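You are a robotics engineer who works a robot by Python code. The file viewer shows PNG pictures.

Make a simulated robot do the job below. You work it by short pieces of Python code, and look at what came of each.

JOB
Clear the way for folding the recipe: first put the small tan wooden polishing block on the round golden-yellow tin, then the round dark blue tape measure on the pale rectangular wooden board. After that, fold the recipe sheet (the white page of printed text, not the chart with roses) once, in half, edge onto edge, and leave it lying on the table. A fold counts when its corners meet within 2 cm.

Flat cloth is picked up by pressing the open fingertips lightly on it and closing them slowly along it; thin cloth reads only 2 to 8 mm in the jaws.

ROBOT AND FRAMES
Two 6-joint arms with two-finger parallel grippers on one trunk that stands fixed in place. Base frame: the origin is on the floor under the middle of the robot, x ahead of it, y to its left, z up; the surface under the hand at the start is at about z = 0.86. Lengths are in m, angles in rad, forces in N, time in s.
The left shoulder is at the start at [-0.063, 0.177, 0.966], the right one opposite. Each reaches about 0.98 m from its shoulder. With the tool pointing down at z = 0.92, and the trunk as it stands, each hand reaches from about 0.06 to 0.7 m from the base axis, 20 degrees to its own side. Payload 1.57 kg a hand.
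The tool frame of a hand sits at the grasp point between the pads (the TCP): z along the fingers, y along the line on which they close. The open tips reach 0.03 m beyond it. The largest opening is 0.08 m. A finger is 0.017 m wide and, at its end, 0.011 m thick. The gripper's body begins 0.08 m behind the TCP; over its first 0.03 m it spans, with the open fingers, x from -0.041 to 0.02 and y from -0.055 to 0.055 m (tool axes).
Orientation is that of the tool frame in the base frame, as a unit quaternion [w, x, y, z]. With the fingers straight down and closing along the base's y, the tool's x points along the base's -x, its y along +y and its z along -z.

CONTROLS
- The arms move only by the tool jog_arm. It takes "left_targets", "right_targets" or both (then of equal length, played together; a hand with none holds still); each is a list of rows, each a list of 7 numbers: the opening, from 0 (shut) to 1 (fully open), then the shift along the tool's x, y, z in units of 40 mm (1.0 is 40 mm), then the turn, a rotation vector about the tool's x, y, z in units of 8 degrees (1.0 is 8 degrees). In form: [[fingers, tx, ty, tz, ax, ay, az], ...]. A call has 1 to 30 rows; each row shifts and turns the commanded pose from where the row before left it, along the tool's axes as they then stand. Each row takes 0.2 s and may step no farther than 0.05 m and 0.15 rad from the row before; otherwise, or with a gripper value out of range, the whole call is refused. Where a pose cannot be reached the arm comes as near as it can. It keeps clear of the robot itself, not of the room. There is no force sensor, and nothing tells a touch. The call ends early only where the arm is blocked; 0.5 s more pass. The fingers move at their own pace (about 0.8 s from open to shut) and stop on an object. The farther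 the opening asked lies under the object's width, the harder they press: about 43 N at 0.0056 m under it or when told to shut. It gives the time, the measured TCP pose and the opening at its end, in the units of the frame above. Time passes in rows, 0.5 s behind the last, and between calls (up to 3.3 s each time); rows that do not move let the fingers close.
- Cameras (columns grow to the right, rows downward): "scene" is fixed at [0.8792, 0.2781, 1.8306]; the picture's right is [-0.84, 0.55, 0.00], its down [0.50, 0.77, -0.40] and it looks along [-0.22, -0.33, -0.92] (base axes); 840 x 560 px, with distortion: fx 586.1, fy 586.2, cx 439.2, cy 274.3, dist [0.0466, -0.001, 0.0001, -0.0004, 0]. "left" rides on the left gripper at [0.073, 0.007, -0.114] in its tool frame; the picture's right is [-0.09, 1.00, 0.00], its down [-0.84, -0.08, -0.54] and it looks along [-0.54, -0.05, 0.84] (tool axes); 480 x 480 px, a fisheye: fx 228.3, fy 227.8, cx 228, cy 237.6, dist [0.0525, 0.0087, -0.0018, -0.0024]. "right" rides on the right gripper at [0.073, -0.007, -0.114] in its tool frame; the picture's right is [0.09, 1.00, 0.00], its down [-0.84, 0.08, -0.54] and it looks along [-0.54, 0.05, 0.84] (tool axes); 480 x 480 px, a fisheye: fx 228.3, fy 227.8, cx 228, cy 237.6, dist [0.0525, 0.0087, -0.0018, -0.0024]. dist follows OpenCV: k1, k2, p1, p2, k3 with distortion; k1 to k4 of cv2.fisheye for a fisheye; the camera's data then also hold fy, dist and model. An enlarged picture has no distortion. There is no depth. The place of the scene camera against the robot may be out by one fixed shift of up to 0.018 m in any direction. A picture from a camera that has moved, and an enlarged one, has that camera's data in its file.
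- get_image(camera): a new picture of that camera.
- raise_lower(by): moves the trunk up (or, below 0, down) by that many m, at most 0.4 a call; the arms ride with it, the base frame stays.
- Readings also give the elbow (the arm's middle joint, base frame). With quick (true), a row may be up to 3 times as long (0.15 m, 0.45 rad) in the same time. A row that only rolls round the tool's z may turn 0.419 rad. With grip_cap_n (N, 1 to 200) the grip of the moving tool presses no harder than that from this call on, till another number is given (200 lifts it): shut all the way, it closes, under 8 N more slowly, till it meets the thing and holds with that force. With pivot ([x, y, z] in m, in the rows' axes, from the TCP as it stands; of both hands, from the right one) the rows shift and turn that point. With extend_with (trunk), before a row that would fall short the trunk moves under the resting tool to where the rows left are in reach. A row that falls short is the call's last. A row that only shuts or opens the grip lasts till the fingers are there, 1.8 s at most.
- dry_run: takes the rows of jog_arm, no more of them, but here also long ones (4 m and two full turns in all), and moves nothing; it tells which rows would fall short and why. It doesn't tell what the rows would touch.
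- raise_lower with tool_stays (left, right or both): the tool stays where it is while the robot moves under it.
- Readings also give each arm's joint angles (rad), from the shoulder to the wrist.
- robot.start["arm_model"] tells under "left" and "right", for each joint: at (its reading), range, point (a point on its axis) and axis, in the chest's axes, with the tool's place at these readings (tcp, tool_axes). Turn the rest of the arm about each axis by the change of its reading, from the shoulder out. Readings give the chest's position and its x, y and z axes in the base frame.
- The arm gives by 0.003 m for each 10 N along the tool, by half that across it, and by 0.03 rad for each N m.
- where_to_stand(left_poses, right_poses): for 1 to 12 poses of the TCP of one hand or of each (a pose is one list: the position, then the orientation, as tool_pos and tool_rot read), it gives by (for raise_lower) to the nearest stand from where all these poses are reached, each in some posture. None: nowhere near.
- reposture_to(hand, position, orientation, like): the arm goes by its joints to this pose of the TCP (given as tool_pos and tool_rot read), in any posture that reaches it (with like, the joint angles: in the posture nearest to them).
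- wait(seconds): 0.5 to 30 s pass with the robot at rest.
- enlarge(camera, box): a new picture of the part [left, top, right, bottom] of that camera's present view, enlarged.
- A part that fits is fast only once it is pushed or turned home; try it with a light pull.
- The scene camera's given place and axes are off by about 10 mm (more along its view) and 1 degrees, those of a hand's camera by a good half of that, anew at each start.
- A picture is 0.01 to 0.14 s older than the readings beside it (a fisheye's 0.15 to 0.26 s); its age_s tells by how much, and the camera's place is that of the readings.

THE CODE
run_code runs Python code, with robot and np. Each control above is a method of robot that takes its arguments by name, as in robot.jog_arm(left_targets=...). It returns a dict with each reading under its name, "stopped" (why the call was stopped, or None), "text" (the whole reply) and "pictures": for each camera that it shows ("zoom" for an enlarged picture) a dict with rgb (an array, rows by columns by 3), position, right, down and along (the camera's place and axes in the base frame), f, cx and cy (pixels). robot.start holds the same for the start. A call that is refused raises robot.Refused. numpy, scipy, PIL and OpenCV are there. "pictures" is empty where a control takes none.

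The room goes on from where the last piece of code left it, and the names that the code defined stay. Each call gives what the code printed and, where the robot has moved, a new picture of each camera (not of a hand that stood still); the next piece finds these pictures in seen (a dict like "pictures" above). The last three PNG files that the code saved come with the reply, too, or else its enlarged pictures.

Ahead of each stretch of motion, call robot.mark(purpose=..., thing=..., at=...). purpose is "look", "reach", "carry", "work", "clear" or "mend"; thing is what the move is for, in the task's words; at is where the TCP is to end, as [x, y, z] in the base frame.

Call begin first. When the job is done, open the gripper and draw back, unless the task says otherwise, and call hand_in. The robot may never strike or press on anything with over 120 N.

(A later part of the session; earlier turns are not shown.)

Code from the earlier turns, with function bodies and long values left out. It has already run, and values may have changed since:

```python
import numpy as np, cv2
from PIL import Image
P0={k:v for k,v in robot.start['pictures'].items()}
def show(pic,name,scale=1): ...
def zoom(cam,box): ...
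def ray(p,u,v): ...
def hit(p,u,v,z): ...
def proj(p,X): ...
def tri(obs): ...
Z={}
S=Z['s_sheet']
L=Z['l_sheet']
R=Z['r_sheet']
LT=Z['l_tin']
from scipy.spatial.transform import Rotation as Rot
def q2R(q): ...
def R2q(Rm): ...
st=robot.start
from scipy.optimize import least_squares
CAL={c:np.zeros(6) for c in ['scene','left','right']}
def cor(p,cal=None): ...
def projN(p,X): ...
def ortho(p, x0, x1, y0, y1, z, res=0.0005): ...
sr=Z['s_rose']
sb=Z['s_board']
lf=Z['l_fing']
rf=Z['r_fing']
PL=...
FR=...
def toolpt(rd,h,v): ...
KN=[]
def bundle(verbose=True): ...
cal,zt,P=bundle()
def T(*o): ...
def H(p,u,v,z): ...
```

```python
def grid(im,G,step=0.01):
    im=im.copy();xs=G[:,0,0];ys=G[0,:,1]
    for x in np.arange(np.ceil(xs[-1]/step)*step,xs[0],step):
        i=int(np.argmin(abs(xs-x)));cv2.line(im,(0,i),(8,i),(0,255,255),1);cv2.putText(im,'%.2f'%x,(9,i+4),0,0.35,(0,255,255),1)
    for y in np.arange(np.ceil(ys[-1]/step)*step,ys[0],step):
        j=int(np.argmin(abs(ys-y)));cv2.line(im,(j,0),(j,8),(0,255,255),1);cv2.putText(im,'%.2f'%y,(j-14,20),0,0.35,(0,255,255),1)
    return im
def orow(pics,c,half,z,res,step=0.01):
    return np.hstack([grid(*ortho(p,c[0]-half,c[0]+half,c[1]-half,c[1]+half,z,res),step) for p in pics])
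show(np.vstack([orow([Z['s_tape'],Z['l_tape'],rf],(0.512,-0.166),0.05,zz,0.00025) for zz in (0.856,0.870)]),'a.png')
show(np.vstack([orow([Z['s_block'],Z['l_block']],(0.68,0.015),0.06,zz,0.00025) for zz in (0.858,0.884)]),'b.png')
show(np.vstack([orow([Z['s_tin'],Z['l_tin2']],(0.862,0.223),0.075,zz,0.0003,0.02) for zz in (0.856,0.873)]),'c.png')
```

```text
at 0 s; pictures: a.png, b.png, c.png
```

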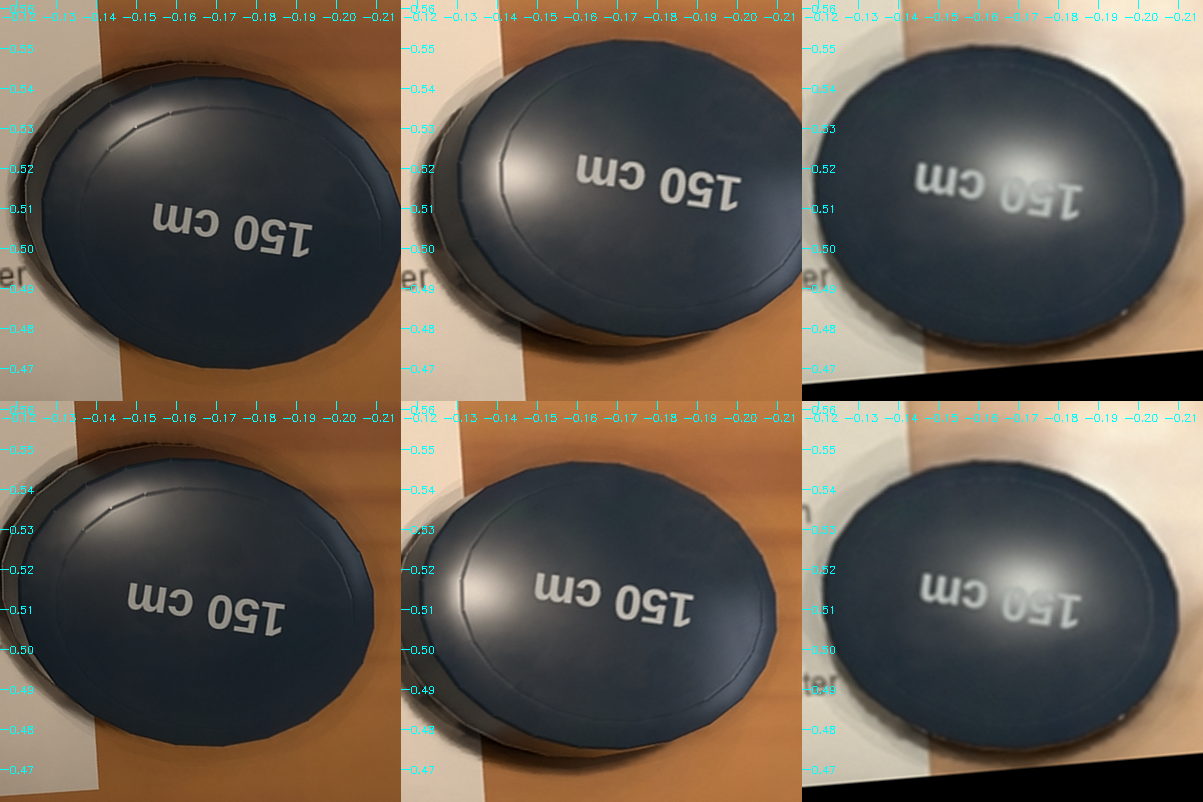

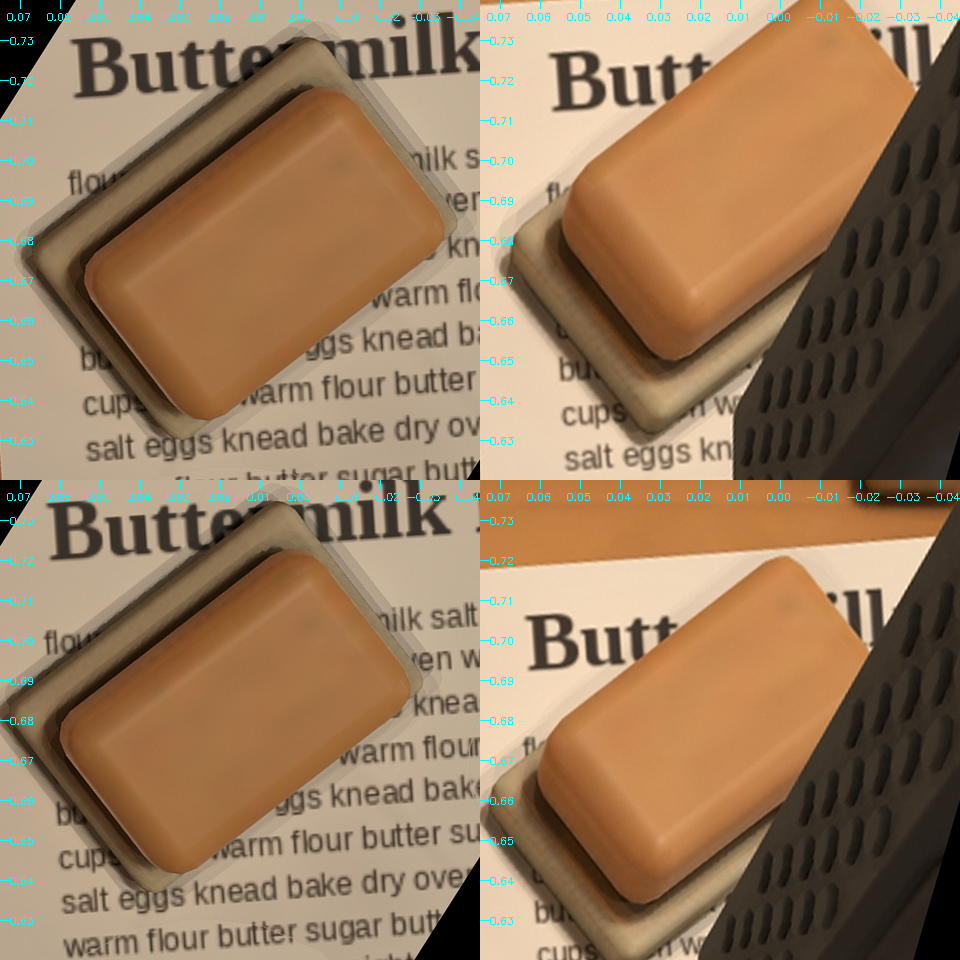

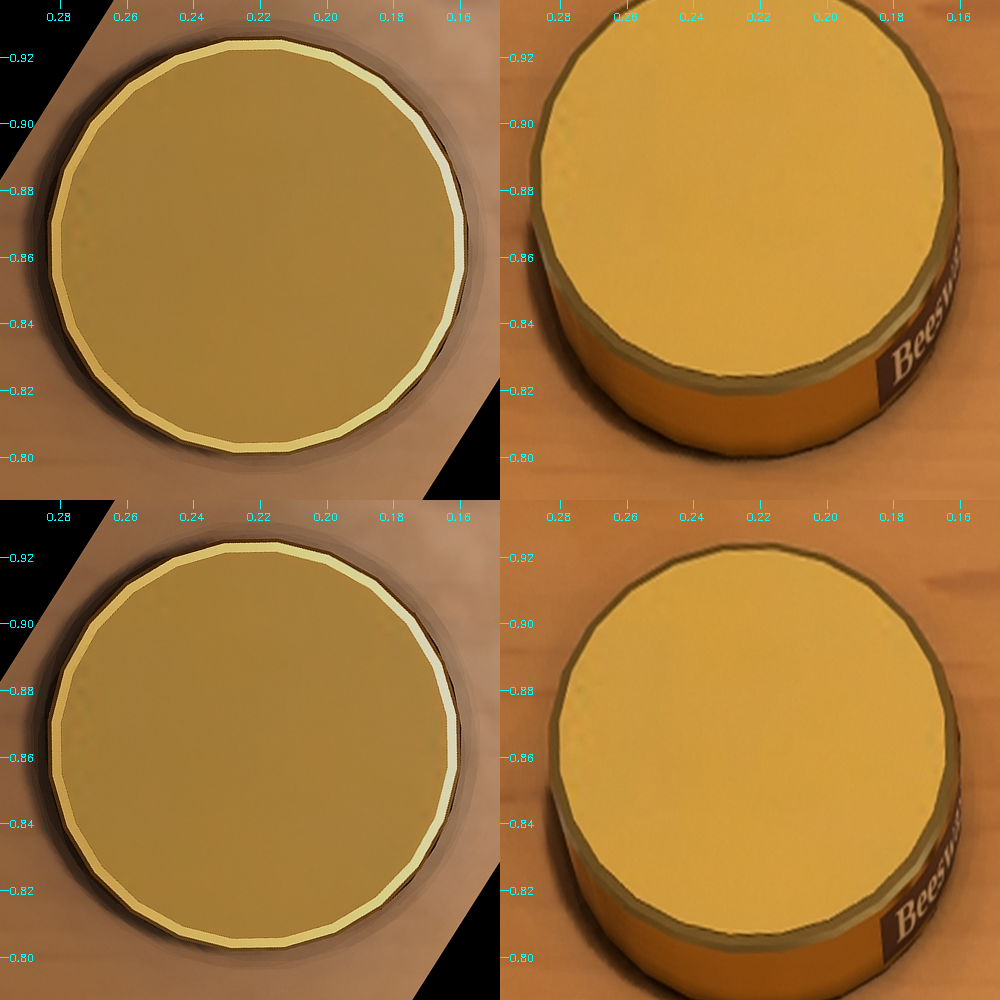

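```python
RD=np.array([[-1,0,0],[0,1,0],[0,0,-1.]])
def Rz(a): return Rot.from_euler('z',a,degrees=True).as_matrix()
def Ry(a): return Rot.from_euler('y',a,degrees=True).as_matrix()
def Rx(a): return Rot.from_euler('x',a,degrees=True).as_matrix()
def ori(yaw=0,tilt=0,roll=0):
    # tilt>0: fingers point forward (along yaw direction); roll: about tool z
    return Rz(yaw)@Ry(-tilt)@RD@Rz(roll)
def pose(p,Rm): return [float(v) for v in list(p)+R2q(Rm)]
print(ori(0,30))
for t in (0,15,30,45,60):
    r=robot.where_to_stand(left_poses=[pose([0.864,0.222,0.905],ori(0,t))]); print('tin',t,r['text'])
for t in (0,15,30,45,60):
    r=robot.where_to_stand(right_poses=[pose([0.84,-0.113,0.905],ori(0,t))]); print('board',t,r['text'])
print(r)
```

```text
[[-0.866  0.     0.5  ]
 [ 0.     1.     0.   ]
 [-0.5    0.    -0.866]]
tin 0 by: None
tin 15 by: None
tin 30 by: None
tin 45 by: None
tin 60 by: None
board 0 by: None
board 15 by: None
board 30 by: None
board 45 by: None
board 60 by: 0.0
{'stopped': None, 'text': 'by: 0.0', 'by': 0.0, 'pictures': {}}
at 0 s; pictures: scene
```

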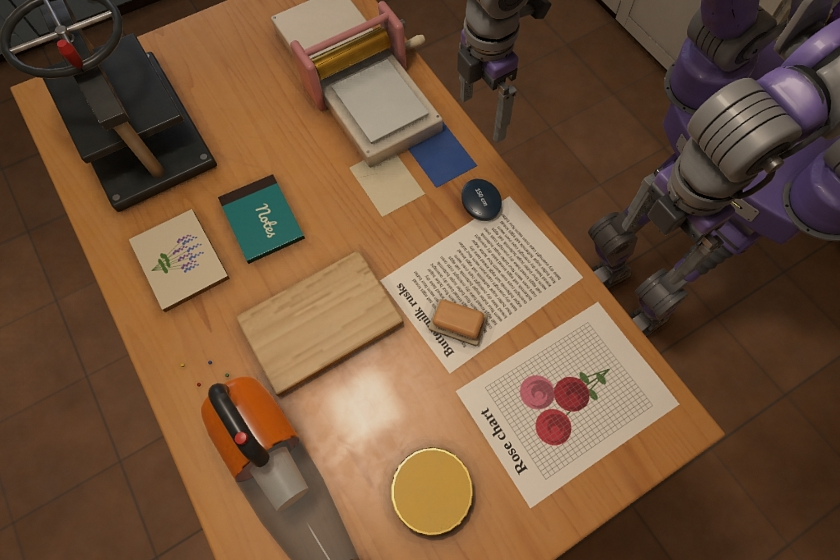

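```python
def ws(h,p,Rm): return robot.where_to_stand(**{h+'_poses':[pose(p,Rm)]})['by']
for t in (0,15,30,45,55,60,65,70,75,80,90):
    lo,hi=0.6,0.95;by=None
    for i in range(7):
        m=(lo+hi)/2;b=ws('left',[m,0.222,0.9],ori(0,t))
        if b is None: hi=m
        else: lo=m;by=b
    print(t,round(lo,3),by)
```

```text
0 0.638 0.0
15 0.698 0.0
30 0.756 0.0
45 0.805 0.0
55 0.832 0.0
60 0.846 0.0
65 0.854 0.0
70 0.862 0.0
75 0.868 0.0
80 0.871 0.0
90 0.873 0.0
at 0 s; pictures: scene
```

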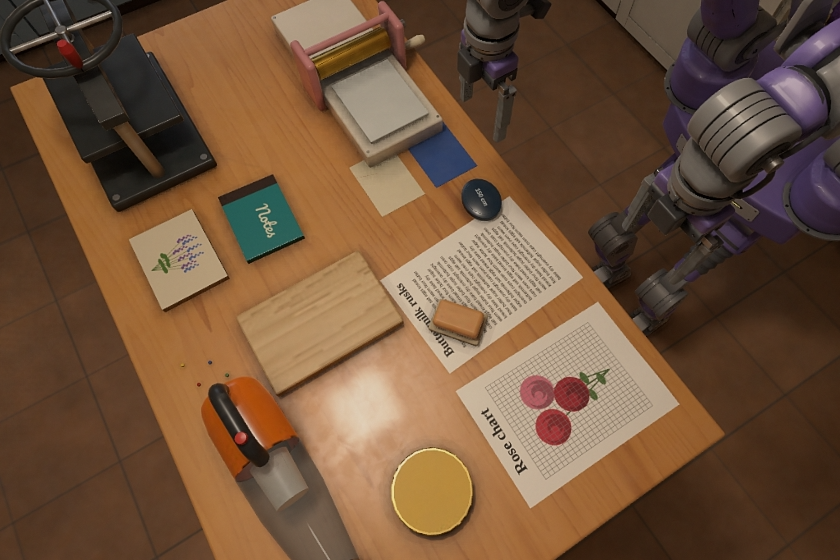

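```python
CMD={h:(np.array(st[h+'_tool_pos']),q2R(st[h+'_tool_rot'])) for h in ('left','right')}
OPEN={'left':1.0,'right':1.0}
def mkrows(p,Rm,seq):
    rows=[]
    for (q,Q,g) in seq:
        t=Rm.T@(np.asarray(q)-p)/0.04; a=Rot.from_matrix(Rm.T@Q).as_rotvec()/np.radians(8)
        rows.append([float(g)]+[float(v) for v in t]+[float(v) for v in a]); p,Rm=np.asarray(q,float),Q
    return rows
def dry(h,seq,start=None):
    p,Rm=start or CMD[h]
    return robot.dry_run(**{h+'_targets':mkrows(p,Rm,seq)})
r=dry('left',[([0.864,0.222,0.9],ori(0,55),1)]);print(r)
r=dry('left',[([0.82,0.222,0.9],ori(0,55),1)]);print(r)
```

```text
{'stopped': None, 'text': 'every row is in reach', 'every row is in reach': '', 'pictures': {}}
{'stopped': None, 'text': 'every row is in reach', 'every row is in reach': '', 'pictures': {}}
at 0 s; pictures: scene
```

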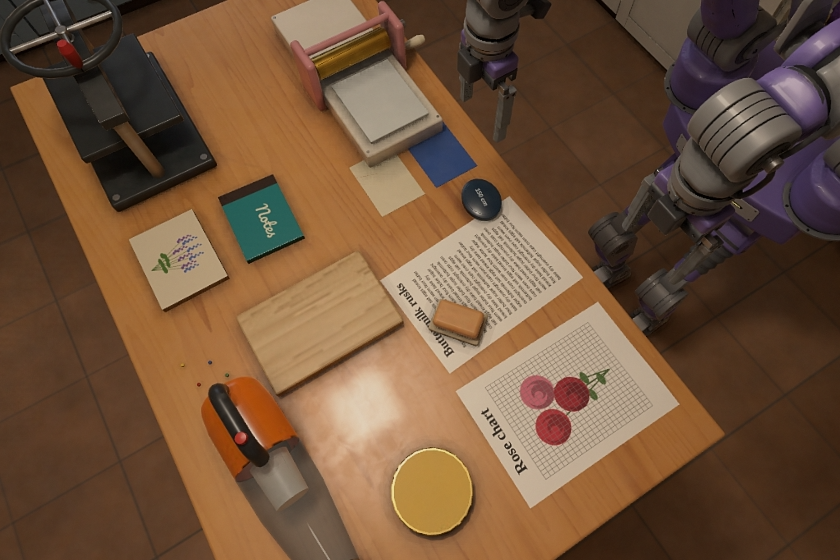

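```python
def okk(h,p,Rm):
    return dry(h,[(p,Rm,1)])['text'].startswith('every')
for t in (0,15,30,40,45,50,55,60):
    lo,hi=0.6,0.95
    for i in range(7):
        m=(lo+hi)/2
        if okk('left',[m,0.222,0.9],ori(0,t)): lo=m
        else: hi=m
    print(t,round(lo,3))
print(dry('left',[([0.864,0.222,0.9],ori(0,35),1)])['text'])
CH=(np.array(st['chest position']),np.array(st['chest axes']).T)
def ik(h,p,Rm):
    sg=1 if h=='left' else -1
    Cp,CR=CH
    w=CR.T@(np.asarray(p)-Rm[:,2]*0.22-Cp)-np.array([0.03,sg*0.1766,0])
    yaw=np.arctan2(w[1],w[0]);r=np.hypot(w[0],w[1])-0.1;z=w[2];d=np.hypot(r,z);a,b=0.343,0.3168
    if d>a+b: return ('far',round(d-a-b,3))
    phi=np.arctan2(r,z);q1=phi-np.arccos((a*a+d*d-b*b)/(2*a*d));q3=phi+np.arccos((b*b+d*d-a*a)/(2*b*d))
    M=Rot.from_euler('z',yaw).as_matrix().T@CR.T@Rm
    zt_=M[:,2];pit=np.arccos(np.clip(zt_[0],-1,1));rol=np.arctan2(zt_[1],-zt_[2])
    M0=Rot.from_euler('x',rol).as_matrix()@Rot.from_euler('y',pit+np.pi/2).as_matrix()
    N=M0.T@M;sp=np.arctan2(N[1,0],N[0,0])
    return np.array([sg*yaw,q1,0,q3,-sg*rol,pit,-sg*sp,d]).round(3)
for h in ('left','right'): print(ik(h,*CMD[h]),st[h+'_joint angles'])
print(ik('left',[0.864,0.222,0.9],ori(0,55)))
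```

```text
0 0.674
15 0.731
30 0.789
40 0.824
45 0.843
50 0.857
55 0.871
60 0.884
left hand would fall short: row 1 (row 1: the arm is stretched; short by 0.143 m and 0.175 rad; no clear posture reaches the last pose from here; with extend_with the robot looks for a place from which the rows are in reach)
[-0.069  0.272  0.     1.026 -0.011  1.41   0.07   0.613] [-0.068, 0.271, 0.0, 1.021, -0.01, 1.41, 0.07]
[ 0.004  0.393  0.     1.088 -0.001  1.408 -0.004  0.62 ] [0.003, 0.391, 0.0, 1.087, 0.0, 1.41, -0.003]
[ 0.063  1.174  0.     1.425  0.129  0.454 -0.143  0.655]
at 0 s; pictures: scene
```

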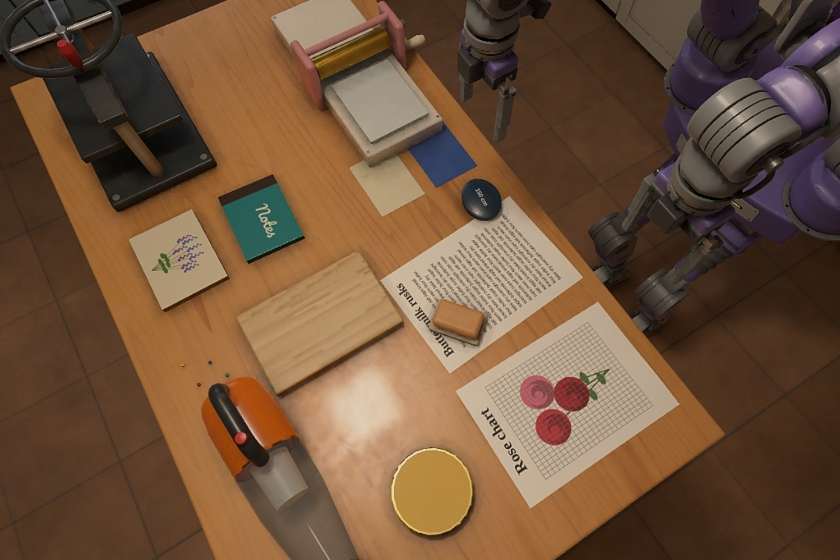

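```python
def zm(cam,box):
    p=zoom(cam,box);p['cam']=cam;return p
Z['s_mach']=zm('scene',[260,0,570,200]);Z['r_mach']=zm('right',[0,80,200,280]);Z['s_lhand']=zm('scene',[600,0,840,300])
show(Z['s_mach'],'a.png');show(Z['r_mach'],'b.png',2);show(Z['s_lhand'],'c.png')
```

```text
at 0 s; pictures: a.png, b.png, c.png
```

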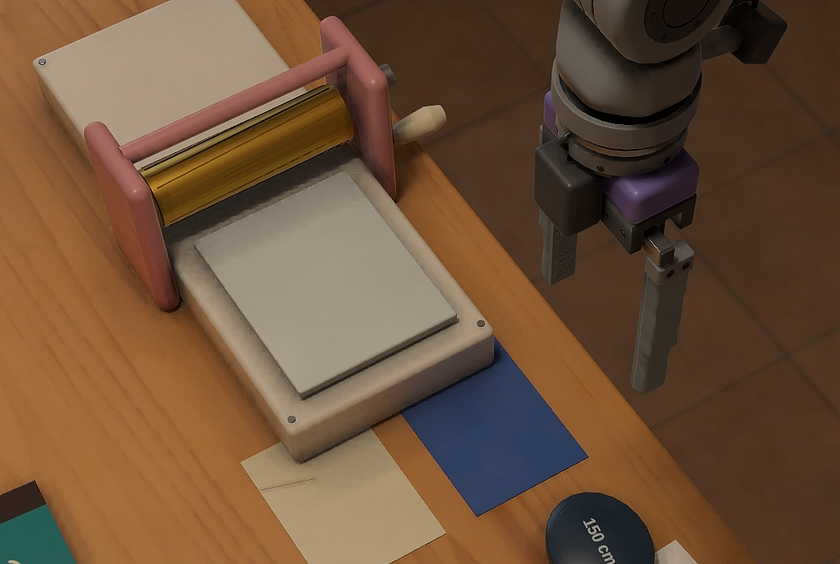

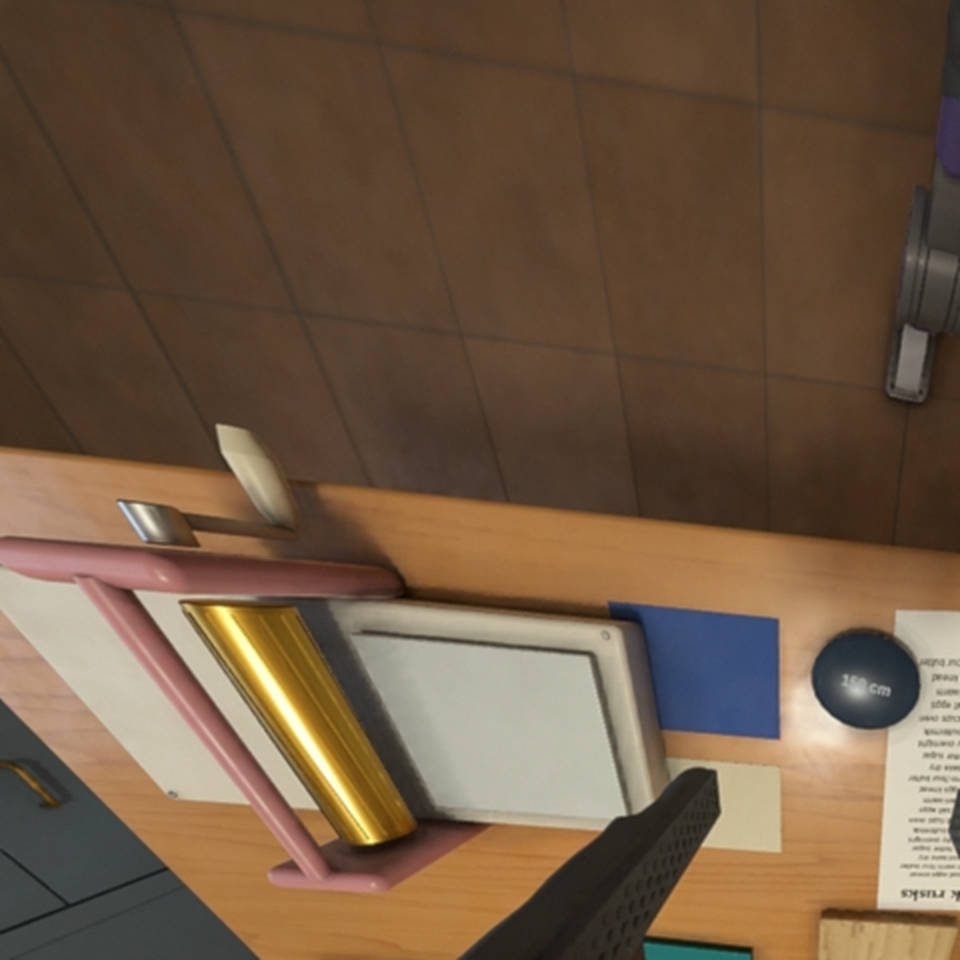

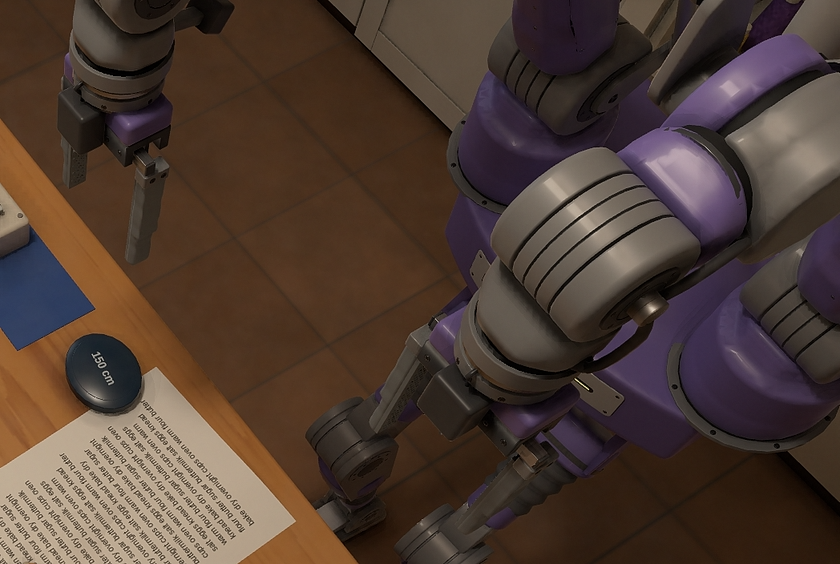

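```python
sm=Z['s_mach'];rm=Z['r_mach']
print('screw near',T((sm,481,323),(rm,605/2,635/2)))
print('plate nl',T((sm,456,316),(rm,592/2,653/2)),'plate fl',T((sm,303,393),(rm,625/2,812/2)))
print('pink top near',T((sm,378,70),(rm,165/2,575/2)),'far',T((sm,135,195),(rm,378/2,882/2)))
print('far screw',H(sm,291,419,0.89))
print(projN(cor(sm),P0['right']['position']),projN(cor(sm),cor(P0['right'])['position']))
print('table edge',[H(sm,u,v,0.856) for u,v in [(400,120),(750,562)]],[H(sr,u,v,0.856) for u,v in [(470,0),(746,351)]])
Z['s_cam']=zm('scene',[470,0,590,80]);p=cor(Z['s_cam']);im=p['rgb'].copy()
for v in [(0.073,-0.007,-0.114),(0.073,-0.007,-0.134),(0.093,-0.007,-0.114),(0.093,-0.007,-0.134),(0.073,0.013,-0.114),(0.04,0,-0.114)]:
    uv=projN(p,toolpt(st,'right',v));cv2.circle(im,tuple(int(a) for a in uv),3,(0,255,0),-1);cv2.putText(im,str(v),tuple(int(a) for a in uv),0,0.35,(255,255,0))
show(np.clip(im*1.6,0,255),'a.png')
```

```text
screw near (array([ 0.4909, -0.3527,  0.897 ]), [0.0007, 0.0007])
plate nl (array([ 0.5035, -0.3652,  0.8988]), [0.0004, 0.0004]) plate fl (array([ 0.6299, -0.3672,  0.8994]), [0.0008, 0.0008])
pink top near (array([ 0.4734, -0.5151,  0.9852]), [0.0027, 0.0027]) far (array([ 0.6656, -0.5208,  0.9745]), [0.0009, 0.0009])
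far screw [ 0.6455 -0.358   0.89  ]
[737.7947  67.9019] [713.4529 117.6658]
table edge [array([ 0.4209, -0.5854,  0.856 ]), array([ 0.4255, -0.1039,  0.856 ])] [array([0.4207, 0.1067, 0.856 ]), array([0.4252, 0.3961, 0.856 ])]
at 0 s; pictures: a.png
```

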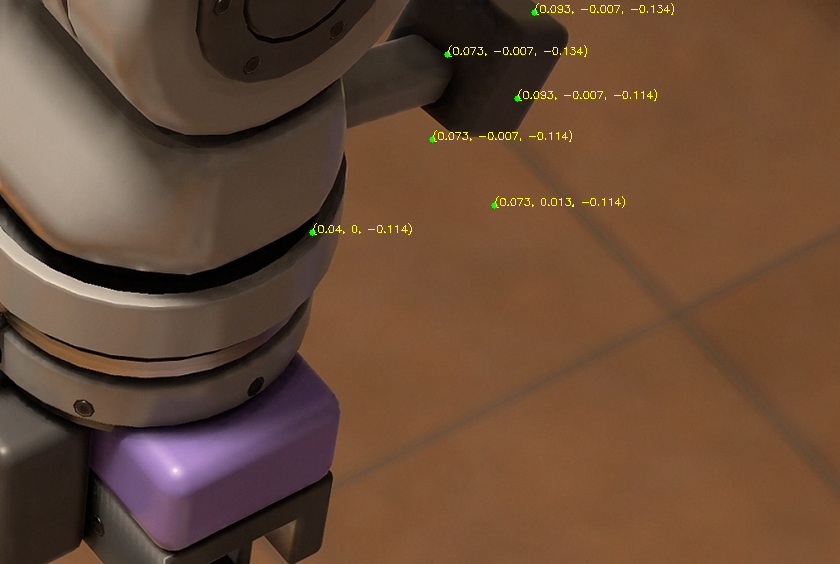

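```python
from scipy.interpolate import CubicSpline, PchipInterpolator
from scipy.spatial.transform import Slerp, RotationSpline
def path(h,wps,vmax=0.038,wmax=0.125,n=None,start=None,ease=(True,True),g0=None):
    """wps: list of (pos,R,open). Smooth path through them, eased in and out."""
    p0,R0=start or CMD[h]
    ps=np.array([p0]+[np.asarray(w[0],float) for w in wps]);Rs=Rot.from_matrix([R0]+[w[1] for w in wps]);gs=[OPEN[h] if g0 is None else g0]+[w[2] for w in wps]
    seg=[max(np.linalg.norm(ps[i+1]-ps[i])/vmax,(Rs[i].inv()*Rs[i+1]).magnitude()/wmax,1e-3) for i in range(len(wps))]
    t=np.concatenate([[0],np.cumsum(seg)])
    fp=PchipInterpolator(t,ps);fr=Slerp(t,Rs)
    tt=np.linspace(0,t[-1],400);pp=fp(tt);rr=fr(np.clip(tt,0,t[-1]))
    ds=np.maximum(np.linalg.norm(np.diff(pp,axis=0),axis=1)/vmax,(rr[:-1].inv()*rr[1:]).magnitude()/wmax)+1e-9
    s=np.concatenate([[0],np.cumsum(ds)]);tot=s[-1]
    def prof(N):
        v=np.ones(N)
        for i,a in enumerate((0.35,0.7)):
            if ease[0] and i<N: v[i]=min(v[i],a)
        for i,a in enumerate((0.25,0.5,0.8)):
            if ease[1] and i<N: v[-1-i]=min(v[-1-i],a)
        return v
    if n is None:
        n=1
        while prof(n).sum()<tot: n+=1
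    v=prof(n);u=np.cumsum(v)/v.sum()*tot
    ti=np.clip(np.interp(u,s,tt),0,t[-1])
    return [(fp(a),fr(a).as_matrix(),float(np.interp(a,t,gs))) for a in ti]
LOG=[]
def rep(r):
    for h in ('left','right'):
        p=np.array(r[h+'_tool_pos']);Rm=q2R(r[h+'_tool_rot'])
        print(h,p,'err mm',((p-CMD[h][0])*1000).round(1),'rot deg',np.degrees(Rot.from_matrix(Rm@CMD[h][1].T).as_rotvec()).round(2),'w',r[h+'_width'])
    print('stopped:',r['stopped'],'clock',r['clock'],'chest',r.get('chest position'))
def go(left=None,right=None,**kw):
    global last
    a={}
    if left and right:
        n=max(len(left),len(right));left=left+[left[-1]]*(n-len(left));right=right+[right[-1]]*(n-len(right))
    for h,s in (('left',left),('right',right)):
        if s: a[h+'_targets']=mkrows(*CMD[h],s)
    r=robot.jog_arm(**a,**kw)
    for h,s in (('left',left),('right',right)):
        if s: CMD[h]=(np.array(s[-1][0],float),s[-1][1]);OPEN[h]=s[-1][2]
    for k,p in r['pictures'].items(): p['cam']=k
    last=r;LOG.append(r);rep(r)
    if r['stopped']: print(r['text'])
    return r
def hold(h,g,n=1): return [(CMD[h][0].copy(),CMD[h][1],g)]*n
def uv(a): return np.array([np.cos(np.radians(a)),np.sin(np.radians(a)),0])
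ZT=0.856
cb=np.array([0.681,0.0148,0]);yb=-52.4
Gb=cb-0.022*uv(yb)+[0,0,0.891];Rb=ori(yb,50)
PREb=Gb-0.03*uv(yb)+[0,0,0.055]
Pt=np.array([0.864,0.222,0])-0.022*uv(0)+[0,0,0.891+0.017];Rt=ori(0,50)
s1=path('left',[(PREb,Rb,1)]);print(len(s1),dry('left',s1)['text'])
print(dry('left',[(PREb,Rb,1),(Gb,Rb,1),(Gb+[0,0,0.06],Rb,1),(Pt+[-0.02,0,0.04],Rt,1),(Pt+[0,0,0.02],Rt,1),(Pt,Rt,1)])['text'])
for q in s1[::3]: print(q[0],ik('left',q[0],q[1]))
print(ik('left',Gb,Rb),ik('left',Pt,Rt),ik('left',Pt+[0,0,0.02],Rt))
```

```text
13 every row is in reach
every row is in reach
[0.4772 0.1414 1.1538] [-0.069  0.261  0.     1.055  0.001  1.383  0.039  0.608]
[0.5225 0.1189 1.0991] [-0.055  0.219  0.     1.275  0.13   1.188 -0.228  0.57 ]
[0.5729 0.0939 1.0382] [-0.025  0.264  0.     1.514  0.362  1.031 -0.602  0.535]
[0.6232 0.0689 0.9774] [ 0.009  0.417  0.     1.731  0.671  0.973 -1.037  0.523]
[0.6493 0.056  0.946 ] [ 0.023  0.539  0.     1.818  0.836  0.988 -1.263  0.53 ]
[-0.017  0.663  0.     1.908  0.818  0.959 -1.23   0.536] [ 0.064  1.071  0.     1.458  0.107  0.541 -0.124  0.648] [ 0.064  1.068  0.     1.398  0.107  0.541 -0.125  0.651]
at 0 s; pictures: scene
```

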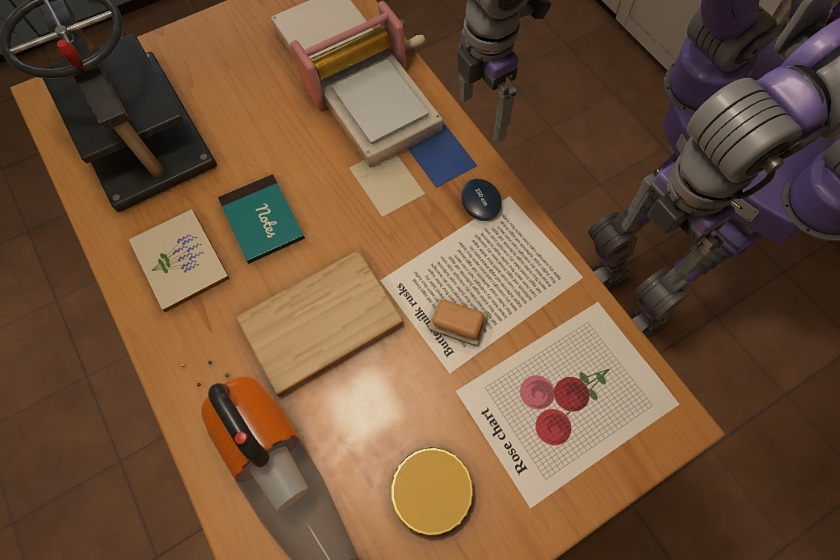

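```python
robot.mark(purpose='reach',thing='small tan wooden polishing block',at=[float(v) for v in Gb])
r=go(left=s1);print(r['text'])
```

```text
left [0.6502 0.057  0.947 ] err mm [0.9 1.  1. ] rot deg [ 0.09  0.08 -0.23] w 0.0801
right [ 0.5163 -0.1796  1.1226] err mm [ 0.  -0.1  0. ] rot deg [0. 0. 0.] w 0.0798
stopped: None clock 3.1 chest [-0.0934, -0.0003, 0.9714]
clock: 3.1
left_tool_pos: [0.6502, 0.057, 0.947]
left_tool_rot: [0.378, 0.402, 0.813, -0.187]
left_width: 0.0801
left_joint angles: [0.024, 0.536, 0.0, 1.813, 0.836, 0.991, -1.267]
left_elbow: [0.1566, 0.1819, 1.2286]
right_tool_pos: [0.5163, -0.1796, 1.1226]
right_tool_rot: [0.001, 0.0, 1.0, -0.001]
right_width: 0.0798
right_joint angles: [0.003, 0.391, 0.0, 1.087, 0.0, 1.41, -0.003]
right_elbow: [0.1184, -0.1749, 1.2577]
left joints allow a turn about the tool's z of: [1.745, -4.189]
trunk travel left (down, up): [-0.25, 0.078]
chest position: [-0.0934, -0.0003, 0.9714]
chest axes: [[0.9871, 0.0, -0.1601], [0.0, 1.0, 0.0], [0.1601, 0.0, 0.9871]]
at 3 s; pictures: scene, left
```

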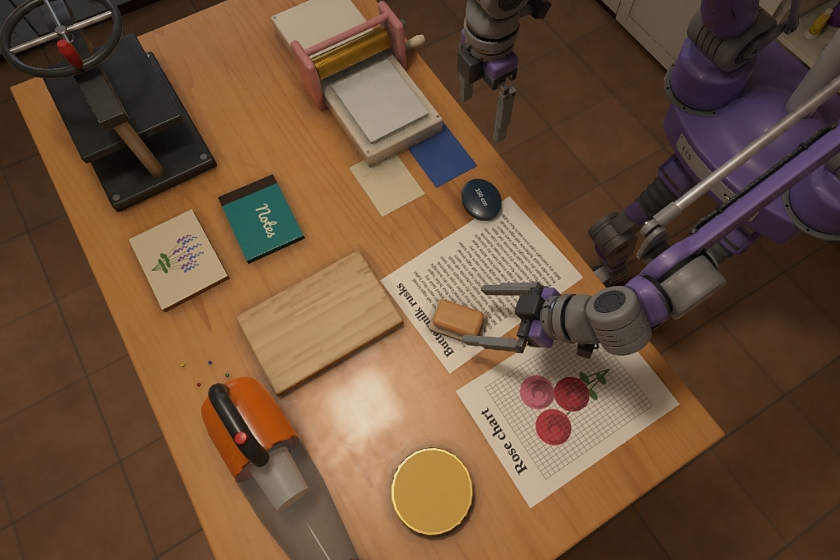

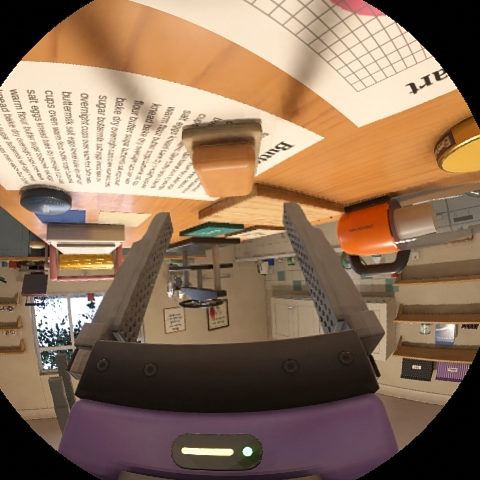

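```python
r1=robot.wait(seconds=0.5) if False else r
Z['l2']=zm('left',[160,60,360,230]);Z['s2']=zm('scene',[420,260,560,370])
print(Z['l2']['position'],r['pictures']['left']['position'])
def dots(p,pts,sc=1):
    im=np.array(Image.fromarray(p['rgb'].astype(np.uint8)).resize((int(p['rgb'].shape[1]*sc),int(p['rgb'].shape[0]*sc)),Image.LANCZOS));q=cor(p)
    for X in pts:
        u=(projN(q,X)+0.5)*sc-0.5
        if np.all(np.abs(u)<5000): cv2.circle(im,tuple(int(round(a)) for a in u),2,(0,255,0),-1)
    return im
def tips(rd,h): return [toolpt(rd,h,[sx*0.008,sy*rd[h+'_width']/2,0.03]) for sx in(-1,1) for sy in (-1,1)]
bx=[cb+a*0.045*uv(yb)+b*0.03*uv(yb+90)+[0,0,ZT+0.001] for a in(-1,1) for b in (-1,1)]+[cb+a*0.039*uv(yb)+b*0.0235*uv(yb+90)+[0,0,0.883] for a in(-1,1) for b in (-1,1)]
show(dots(Z['l2'],list(P.values())+bx+tips(r,'left'),2),'a.png');show(dots(Z['s2'],list(P.values())+bx+tips(r,'left'),1),'b.png')
show(dots(r['pictures']['left'],list(P.values())+bx+tips(r,'left'),2),'c.png')
```

```text
Traceback (most recent call last):
  File "code18", line 4, in <module>
    print(Z['l2']['position'],r['pictures']['left']['position'])
                              ~~~~~~~~~~~~~^^^^^^^^
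KeyError: 'left'
at 3 s; pictures: 176_zoom.png, 177_zoom.png
```

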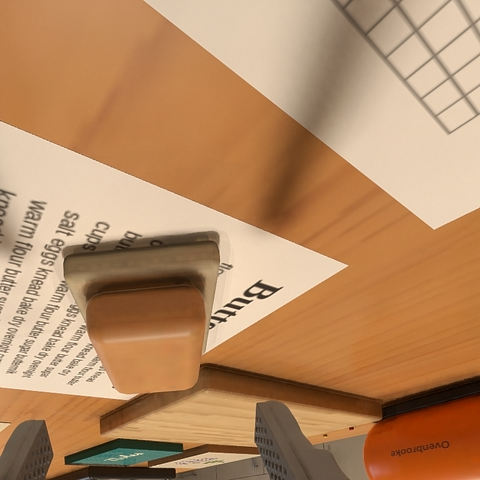

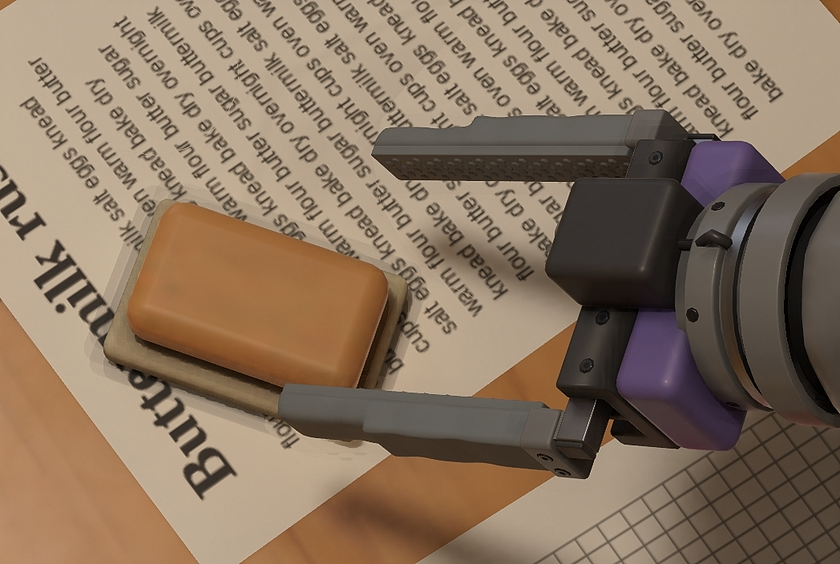

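```python
def dots(p,pts,sc=1):
    im=np.array(Image.fromarray(p['rgb'].astype(np.uint8)).resize((int(p['rgb'].shape[1]*sc),int(p['rgb'].shape[0]*sc)),Image.LANCZOS));q=cor(p)
    for X in pts:
        u=(projN(q,X)+0.5)*sc-0.5
        if np.all(np.abs(u)<5000): cv2.circle(im,tuple(int(round(a)) for a in u),2,(0,255,0),-1)
    return im
def tips(rd,h): return [toolpt(rd,h,[sx*0.008,sy*rd[h+'_width']/2,0.03]) for sx in(-1,1) for sy in (-1,1)]
def img(c):
    g=robot.get_image(camera=c);p=g['pictures'][c];p['cam']=c;return p
print(seen.keys())
l2=Z['l2'];print(l2['position'],toolpt(r,'left',[0.073,0.007,-0.114]))
PL['C'].append((l2,348,266));PL['rfr'].append((l2,435,229));PL['gfr'].append((l2,449,133))
PL['C'].append((Z['s2'],223,577)) if False else None
for u,v,sx,sy in [(372,153,-1,-1),(393,179,1,-1)]: KN.append((Z['s2'],u,v,r,'left',sx,sy))
cal,zt,P=bundle();CAL.update(cal)
bx=[cb+a*0.045*uv(yb)+b*0.03*uv(yb+90)+[0,0,zt+0.001] for a in(-1,1) for b in (-1,1)]+[cb+a*0.039*uv(yb)+b*0.0235*uv(yb+90)+[0,0,0.883] for a in(-1,1) for b in (-1,1)]
show(dots(Z['l2'],list(P.values())+bx+tips(r,'left'),2),'a.png');show(dots(Z['s2'],list(P.values())+bx+tips(r,'left'),1),'b.png')
lfull=img('left');show(dots(lfull,list(P.values())+bx+tips(r,'left'),2),'c.png')
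for k in 'ABCD': print(k,P[k])
```

```text
dict_keys(['scene', 'right', 'left'])
[0.5731 0.1681 0.9636] [0.5743 0.1679 0.9646]
A left [-0.4  1.5]
A right [1.3 0. ]
gfr right [-1.9 -1. ]
tip right [ 1.1 -0.1]
tip right [0.5 0.3]
tip right [-0.9 -0.7]
tip right [-2.3  0.4]
tip left [ 3.1 -0.4]
tip left [ 4.  -0.5]
tip left [-0.8  0.6]
tip left [-1.7  0.5]
tip scene [ 2.4 -2.1]
tip scene [ 2.6 -1. ]
tip scene [-1.  -4.4]
tip scene [-1.1  5.1]
tip scene [6.2 4. ]
cost 23.813351475167938 zt 0.8596296134818426 +- 0.000765933841896597 0.008082312671301863 0.02983541505846369
scene [ 0.003  -0.011  -0.0149  0.0006  0.0063  0.0031]
left [-0.0053  0.004  -0.0048  0.0005 -0.0034 -0.001 ]
right [0.0091 0.003  0.0048 0.0039 0.0041 0.0236]
A [ 0.4603 -0.145   0.8596]
B [0.4454 0.0632 0.8596]
C [0.74   0.0848 0.8596]
D [ 0.7551 -0.1237  0.8596]
at 3 s; pictures: a.png, b.png, c.png
```

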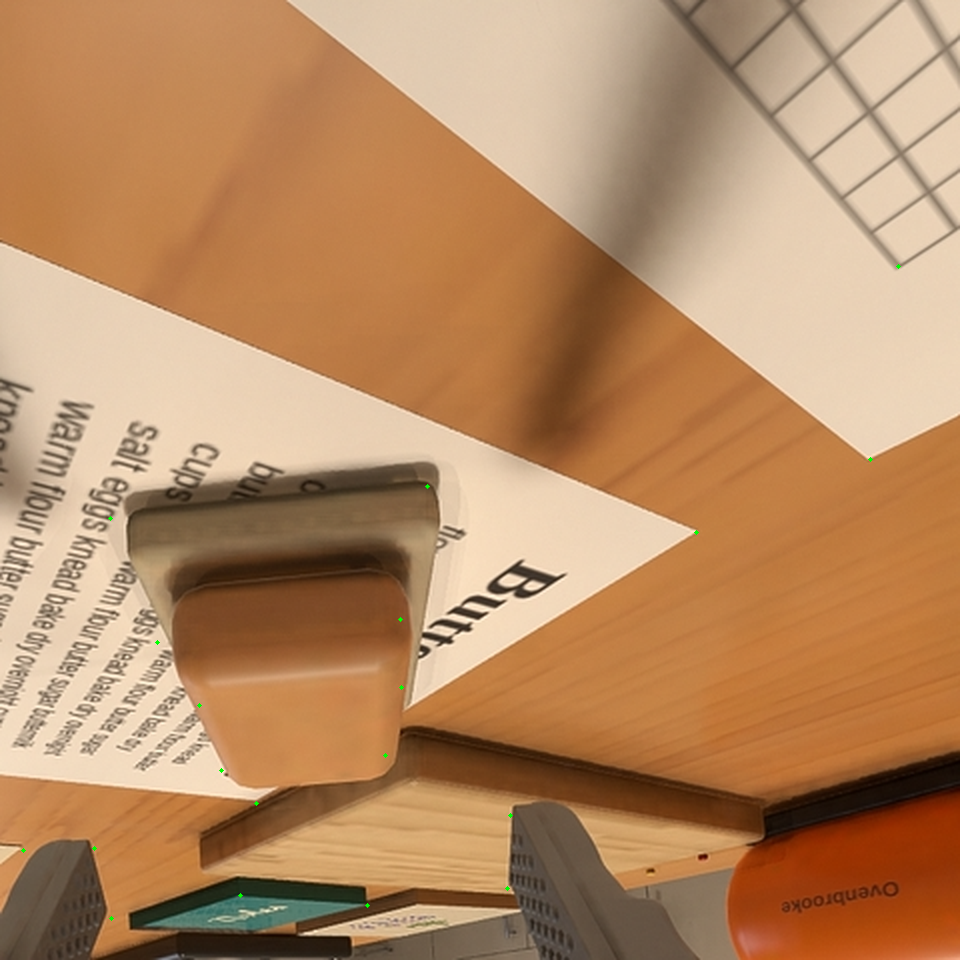

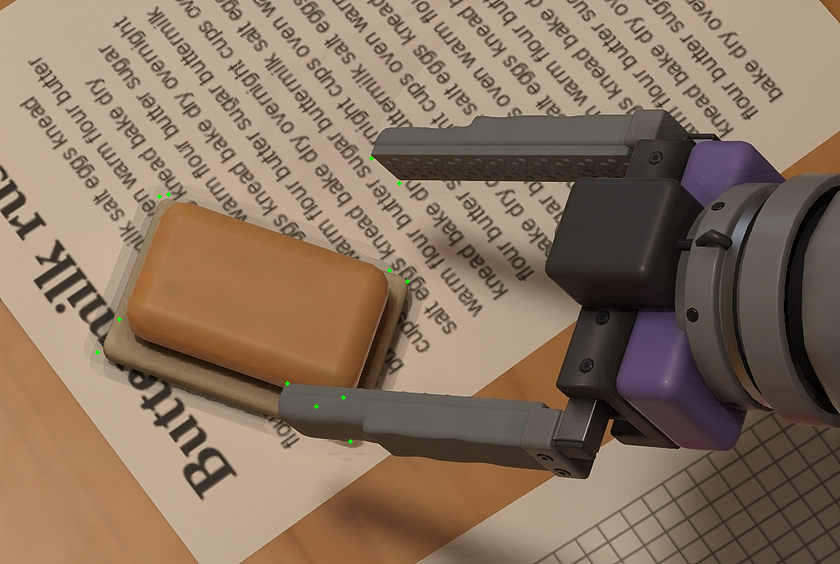

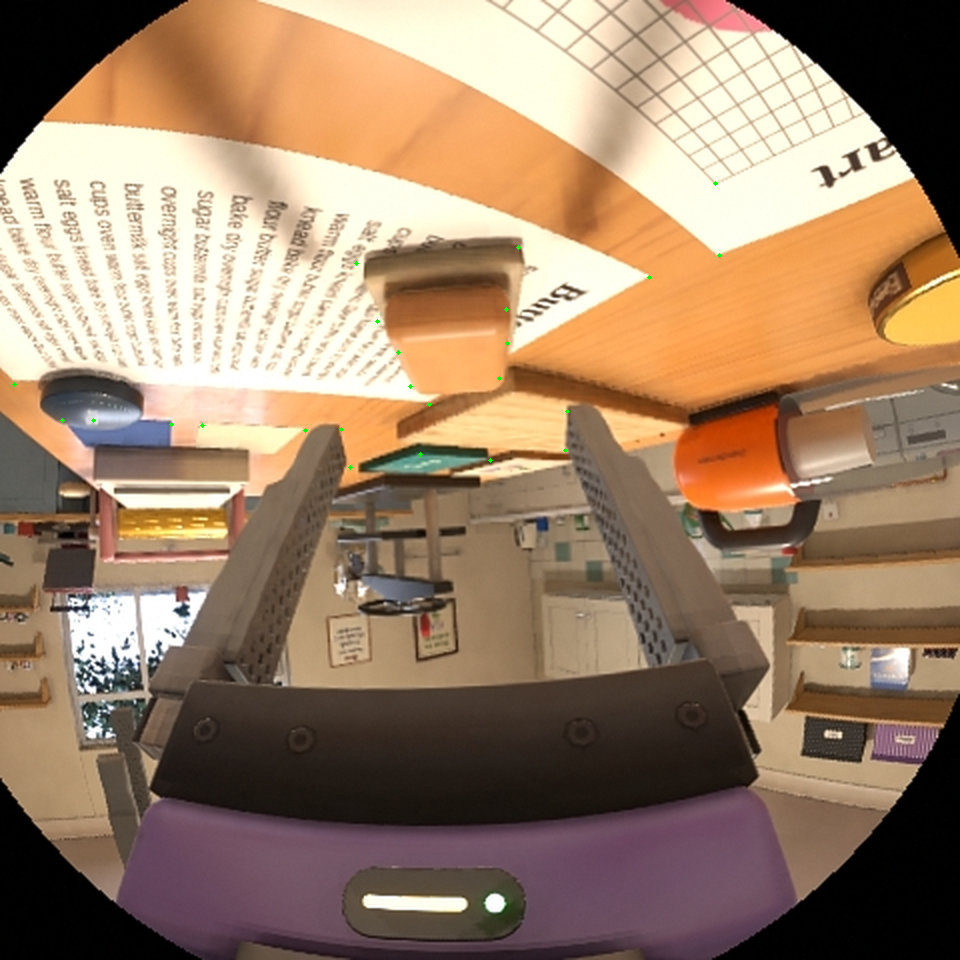

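```python
ZT=zt
show(np.vstack([orow([Z['s_block'],Z['l_block'],l2],(0.68,0.017),0.06,zz,0.0003) for zz in (0.861,0.886)]),'a.png')
show(np.vstack([orow([Z['s_tin'],Z['l_tin2']],(0.862,0.223),0.075,zz,0.0003,0.02) for zz in (0.876,)]),'b.png')
show(np.vstack([orow([Z['s_tape'],Z['l_tape'],rf],(0.512,-0.166),0.05,zz,0.00025) for zz in (0.873,)]),'c.png')
```

```text
at 3 s; pictures: a.png, b.png, c.png
```

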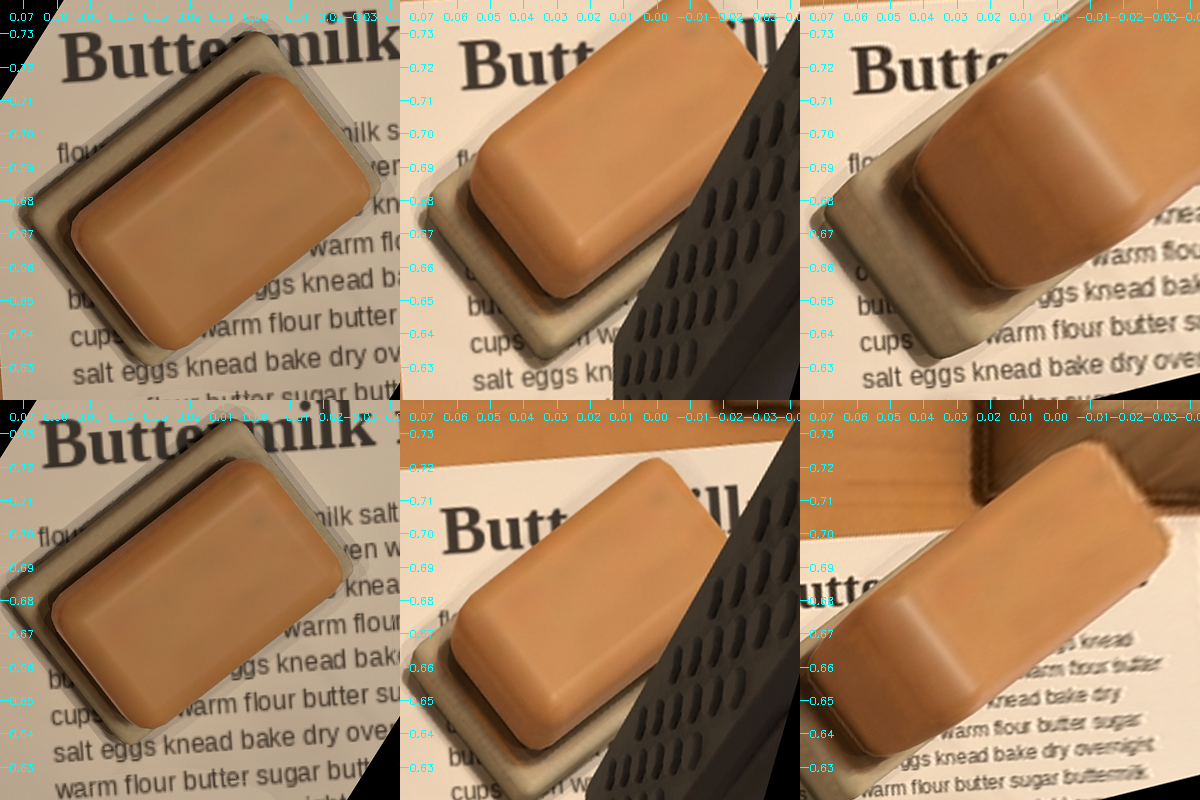

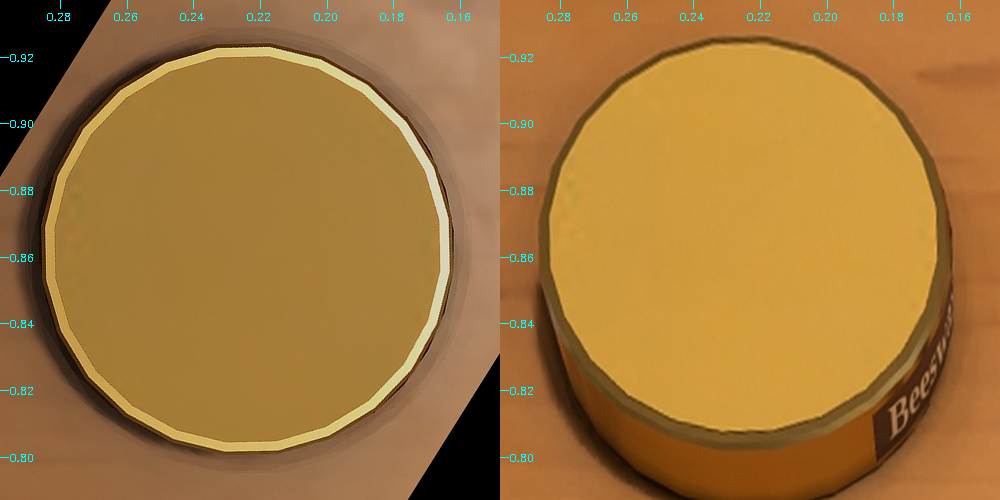

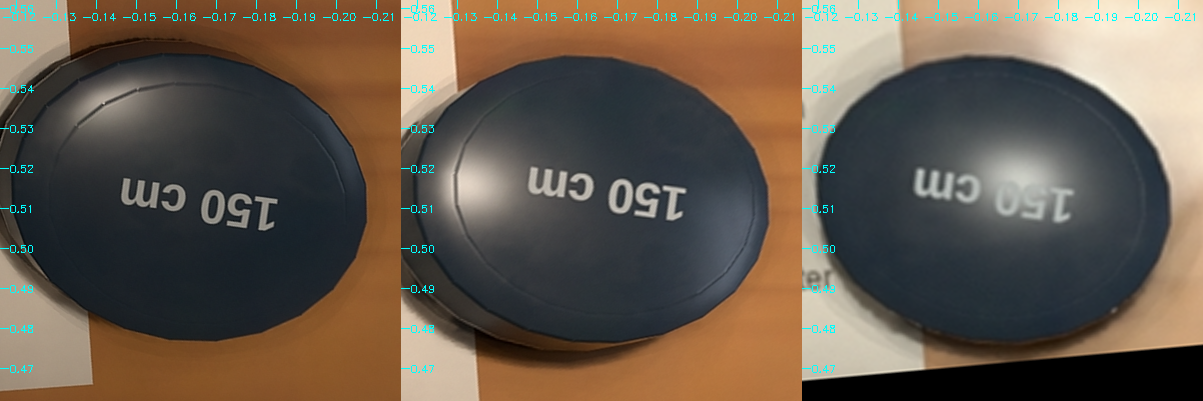

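```python
cb=np.array([0.681,0.0172,0]);Gb=cb-0.022*uv(yb)+[0,0,0.895]
robot.mark(purpose='reach',thing='small tan wooden polishing block',at=[float(v) for v in Gb])
s=path('left',[(Gb,Rb,1)],vmax=0.022)
s=s+[(Gb,Rb,0.0)]
r=go(left=s,grip_cap_n=20)
```

```text
left [0.6682 0.0357 0.8949] err mm [ 0.6  1.1 -0.1] rot deg [ 0.09  0.08 -0.23] w 0.0593
right [ 0.5163 -0.1795  1.1226] err mm [0. 0. 0.] rot deg [0. 0. 0.] w 0.0798
stopped: None clock 6.3 chest [-0.0934, -0.0003, 0.9714]
at 6 s; pictures: scene, left
```

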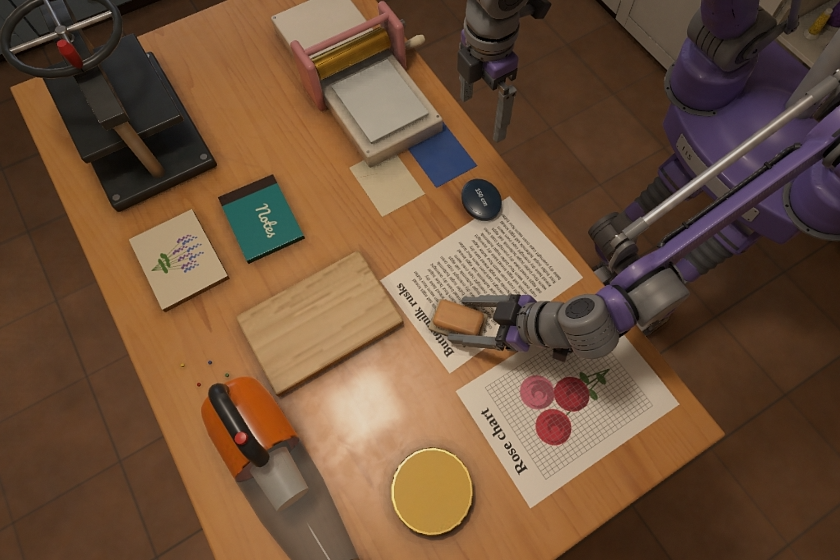

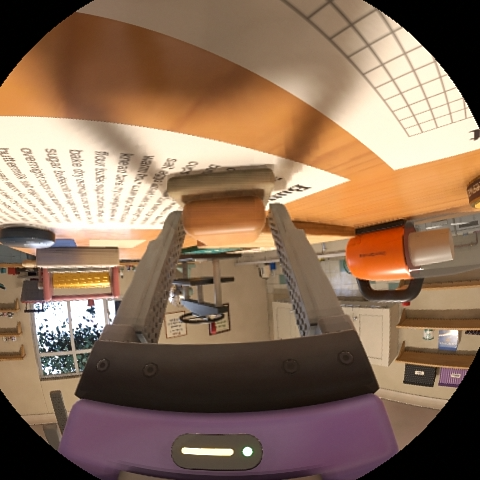

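```python
a=zm('left',[150,140,310,280]);b=zm('scene',[420,280,520,370]);show(a,'a.png',2);show(b,'b.png')
```

```text
at 6 s; pictures: a.png, b.png
```

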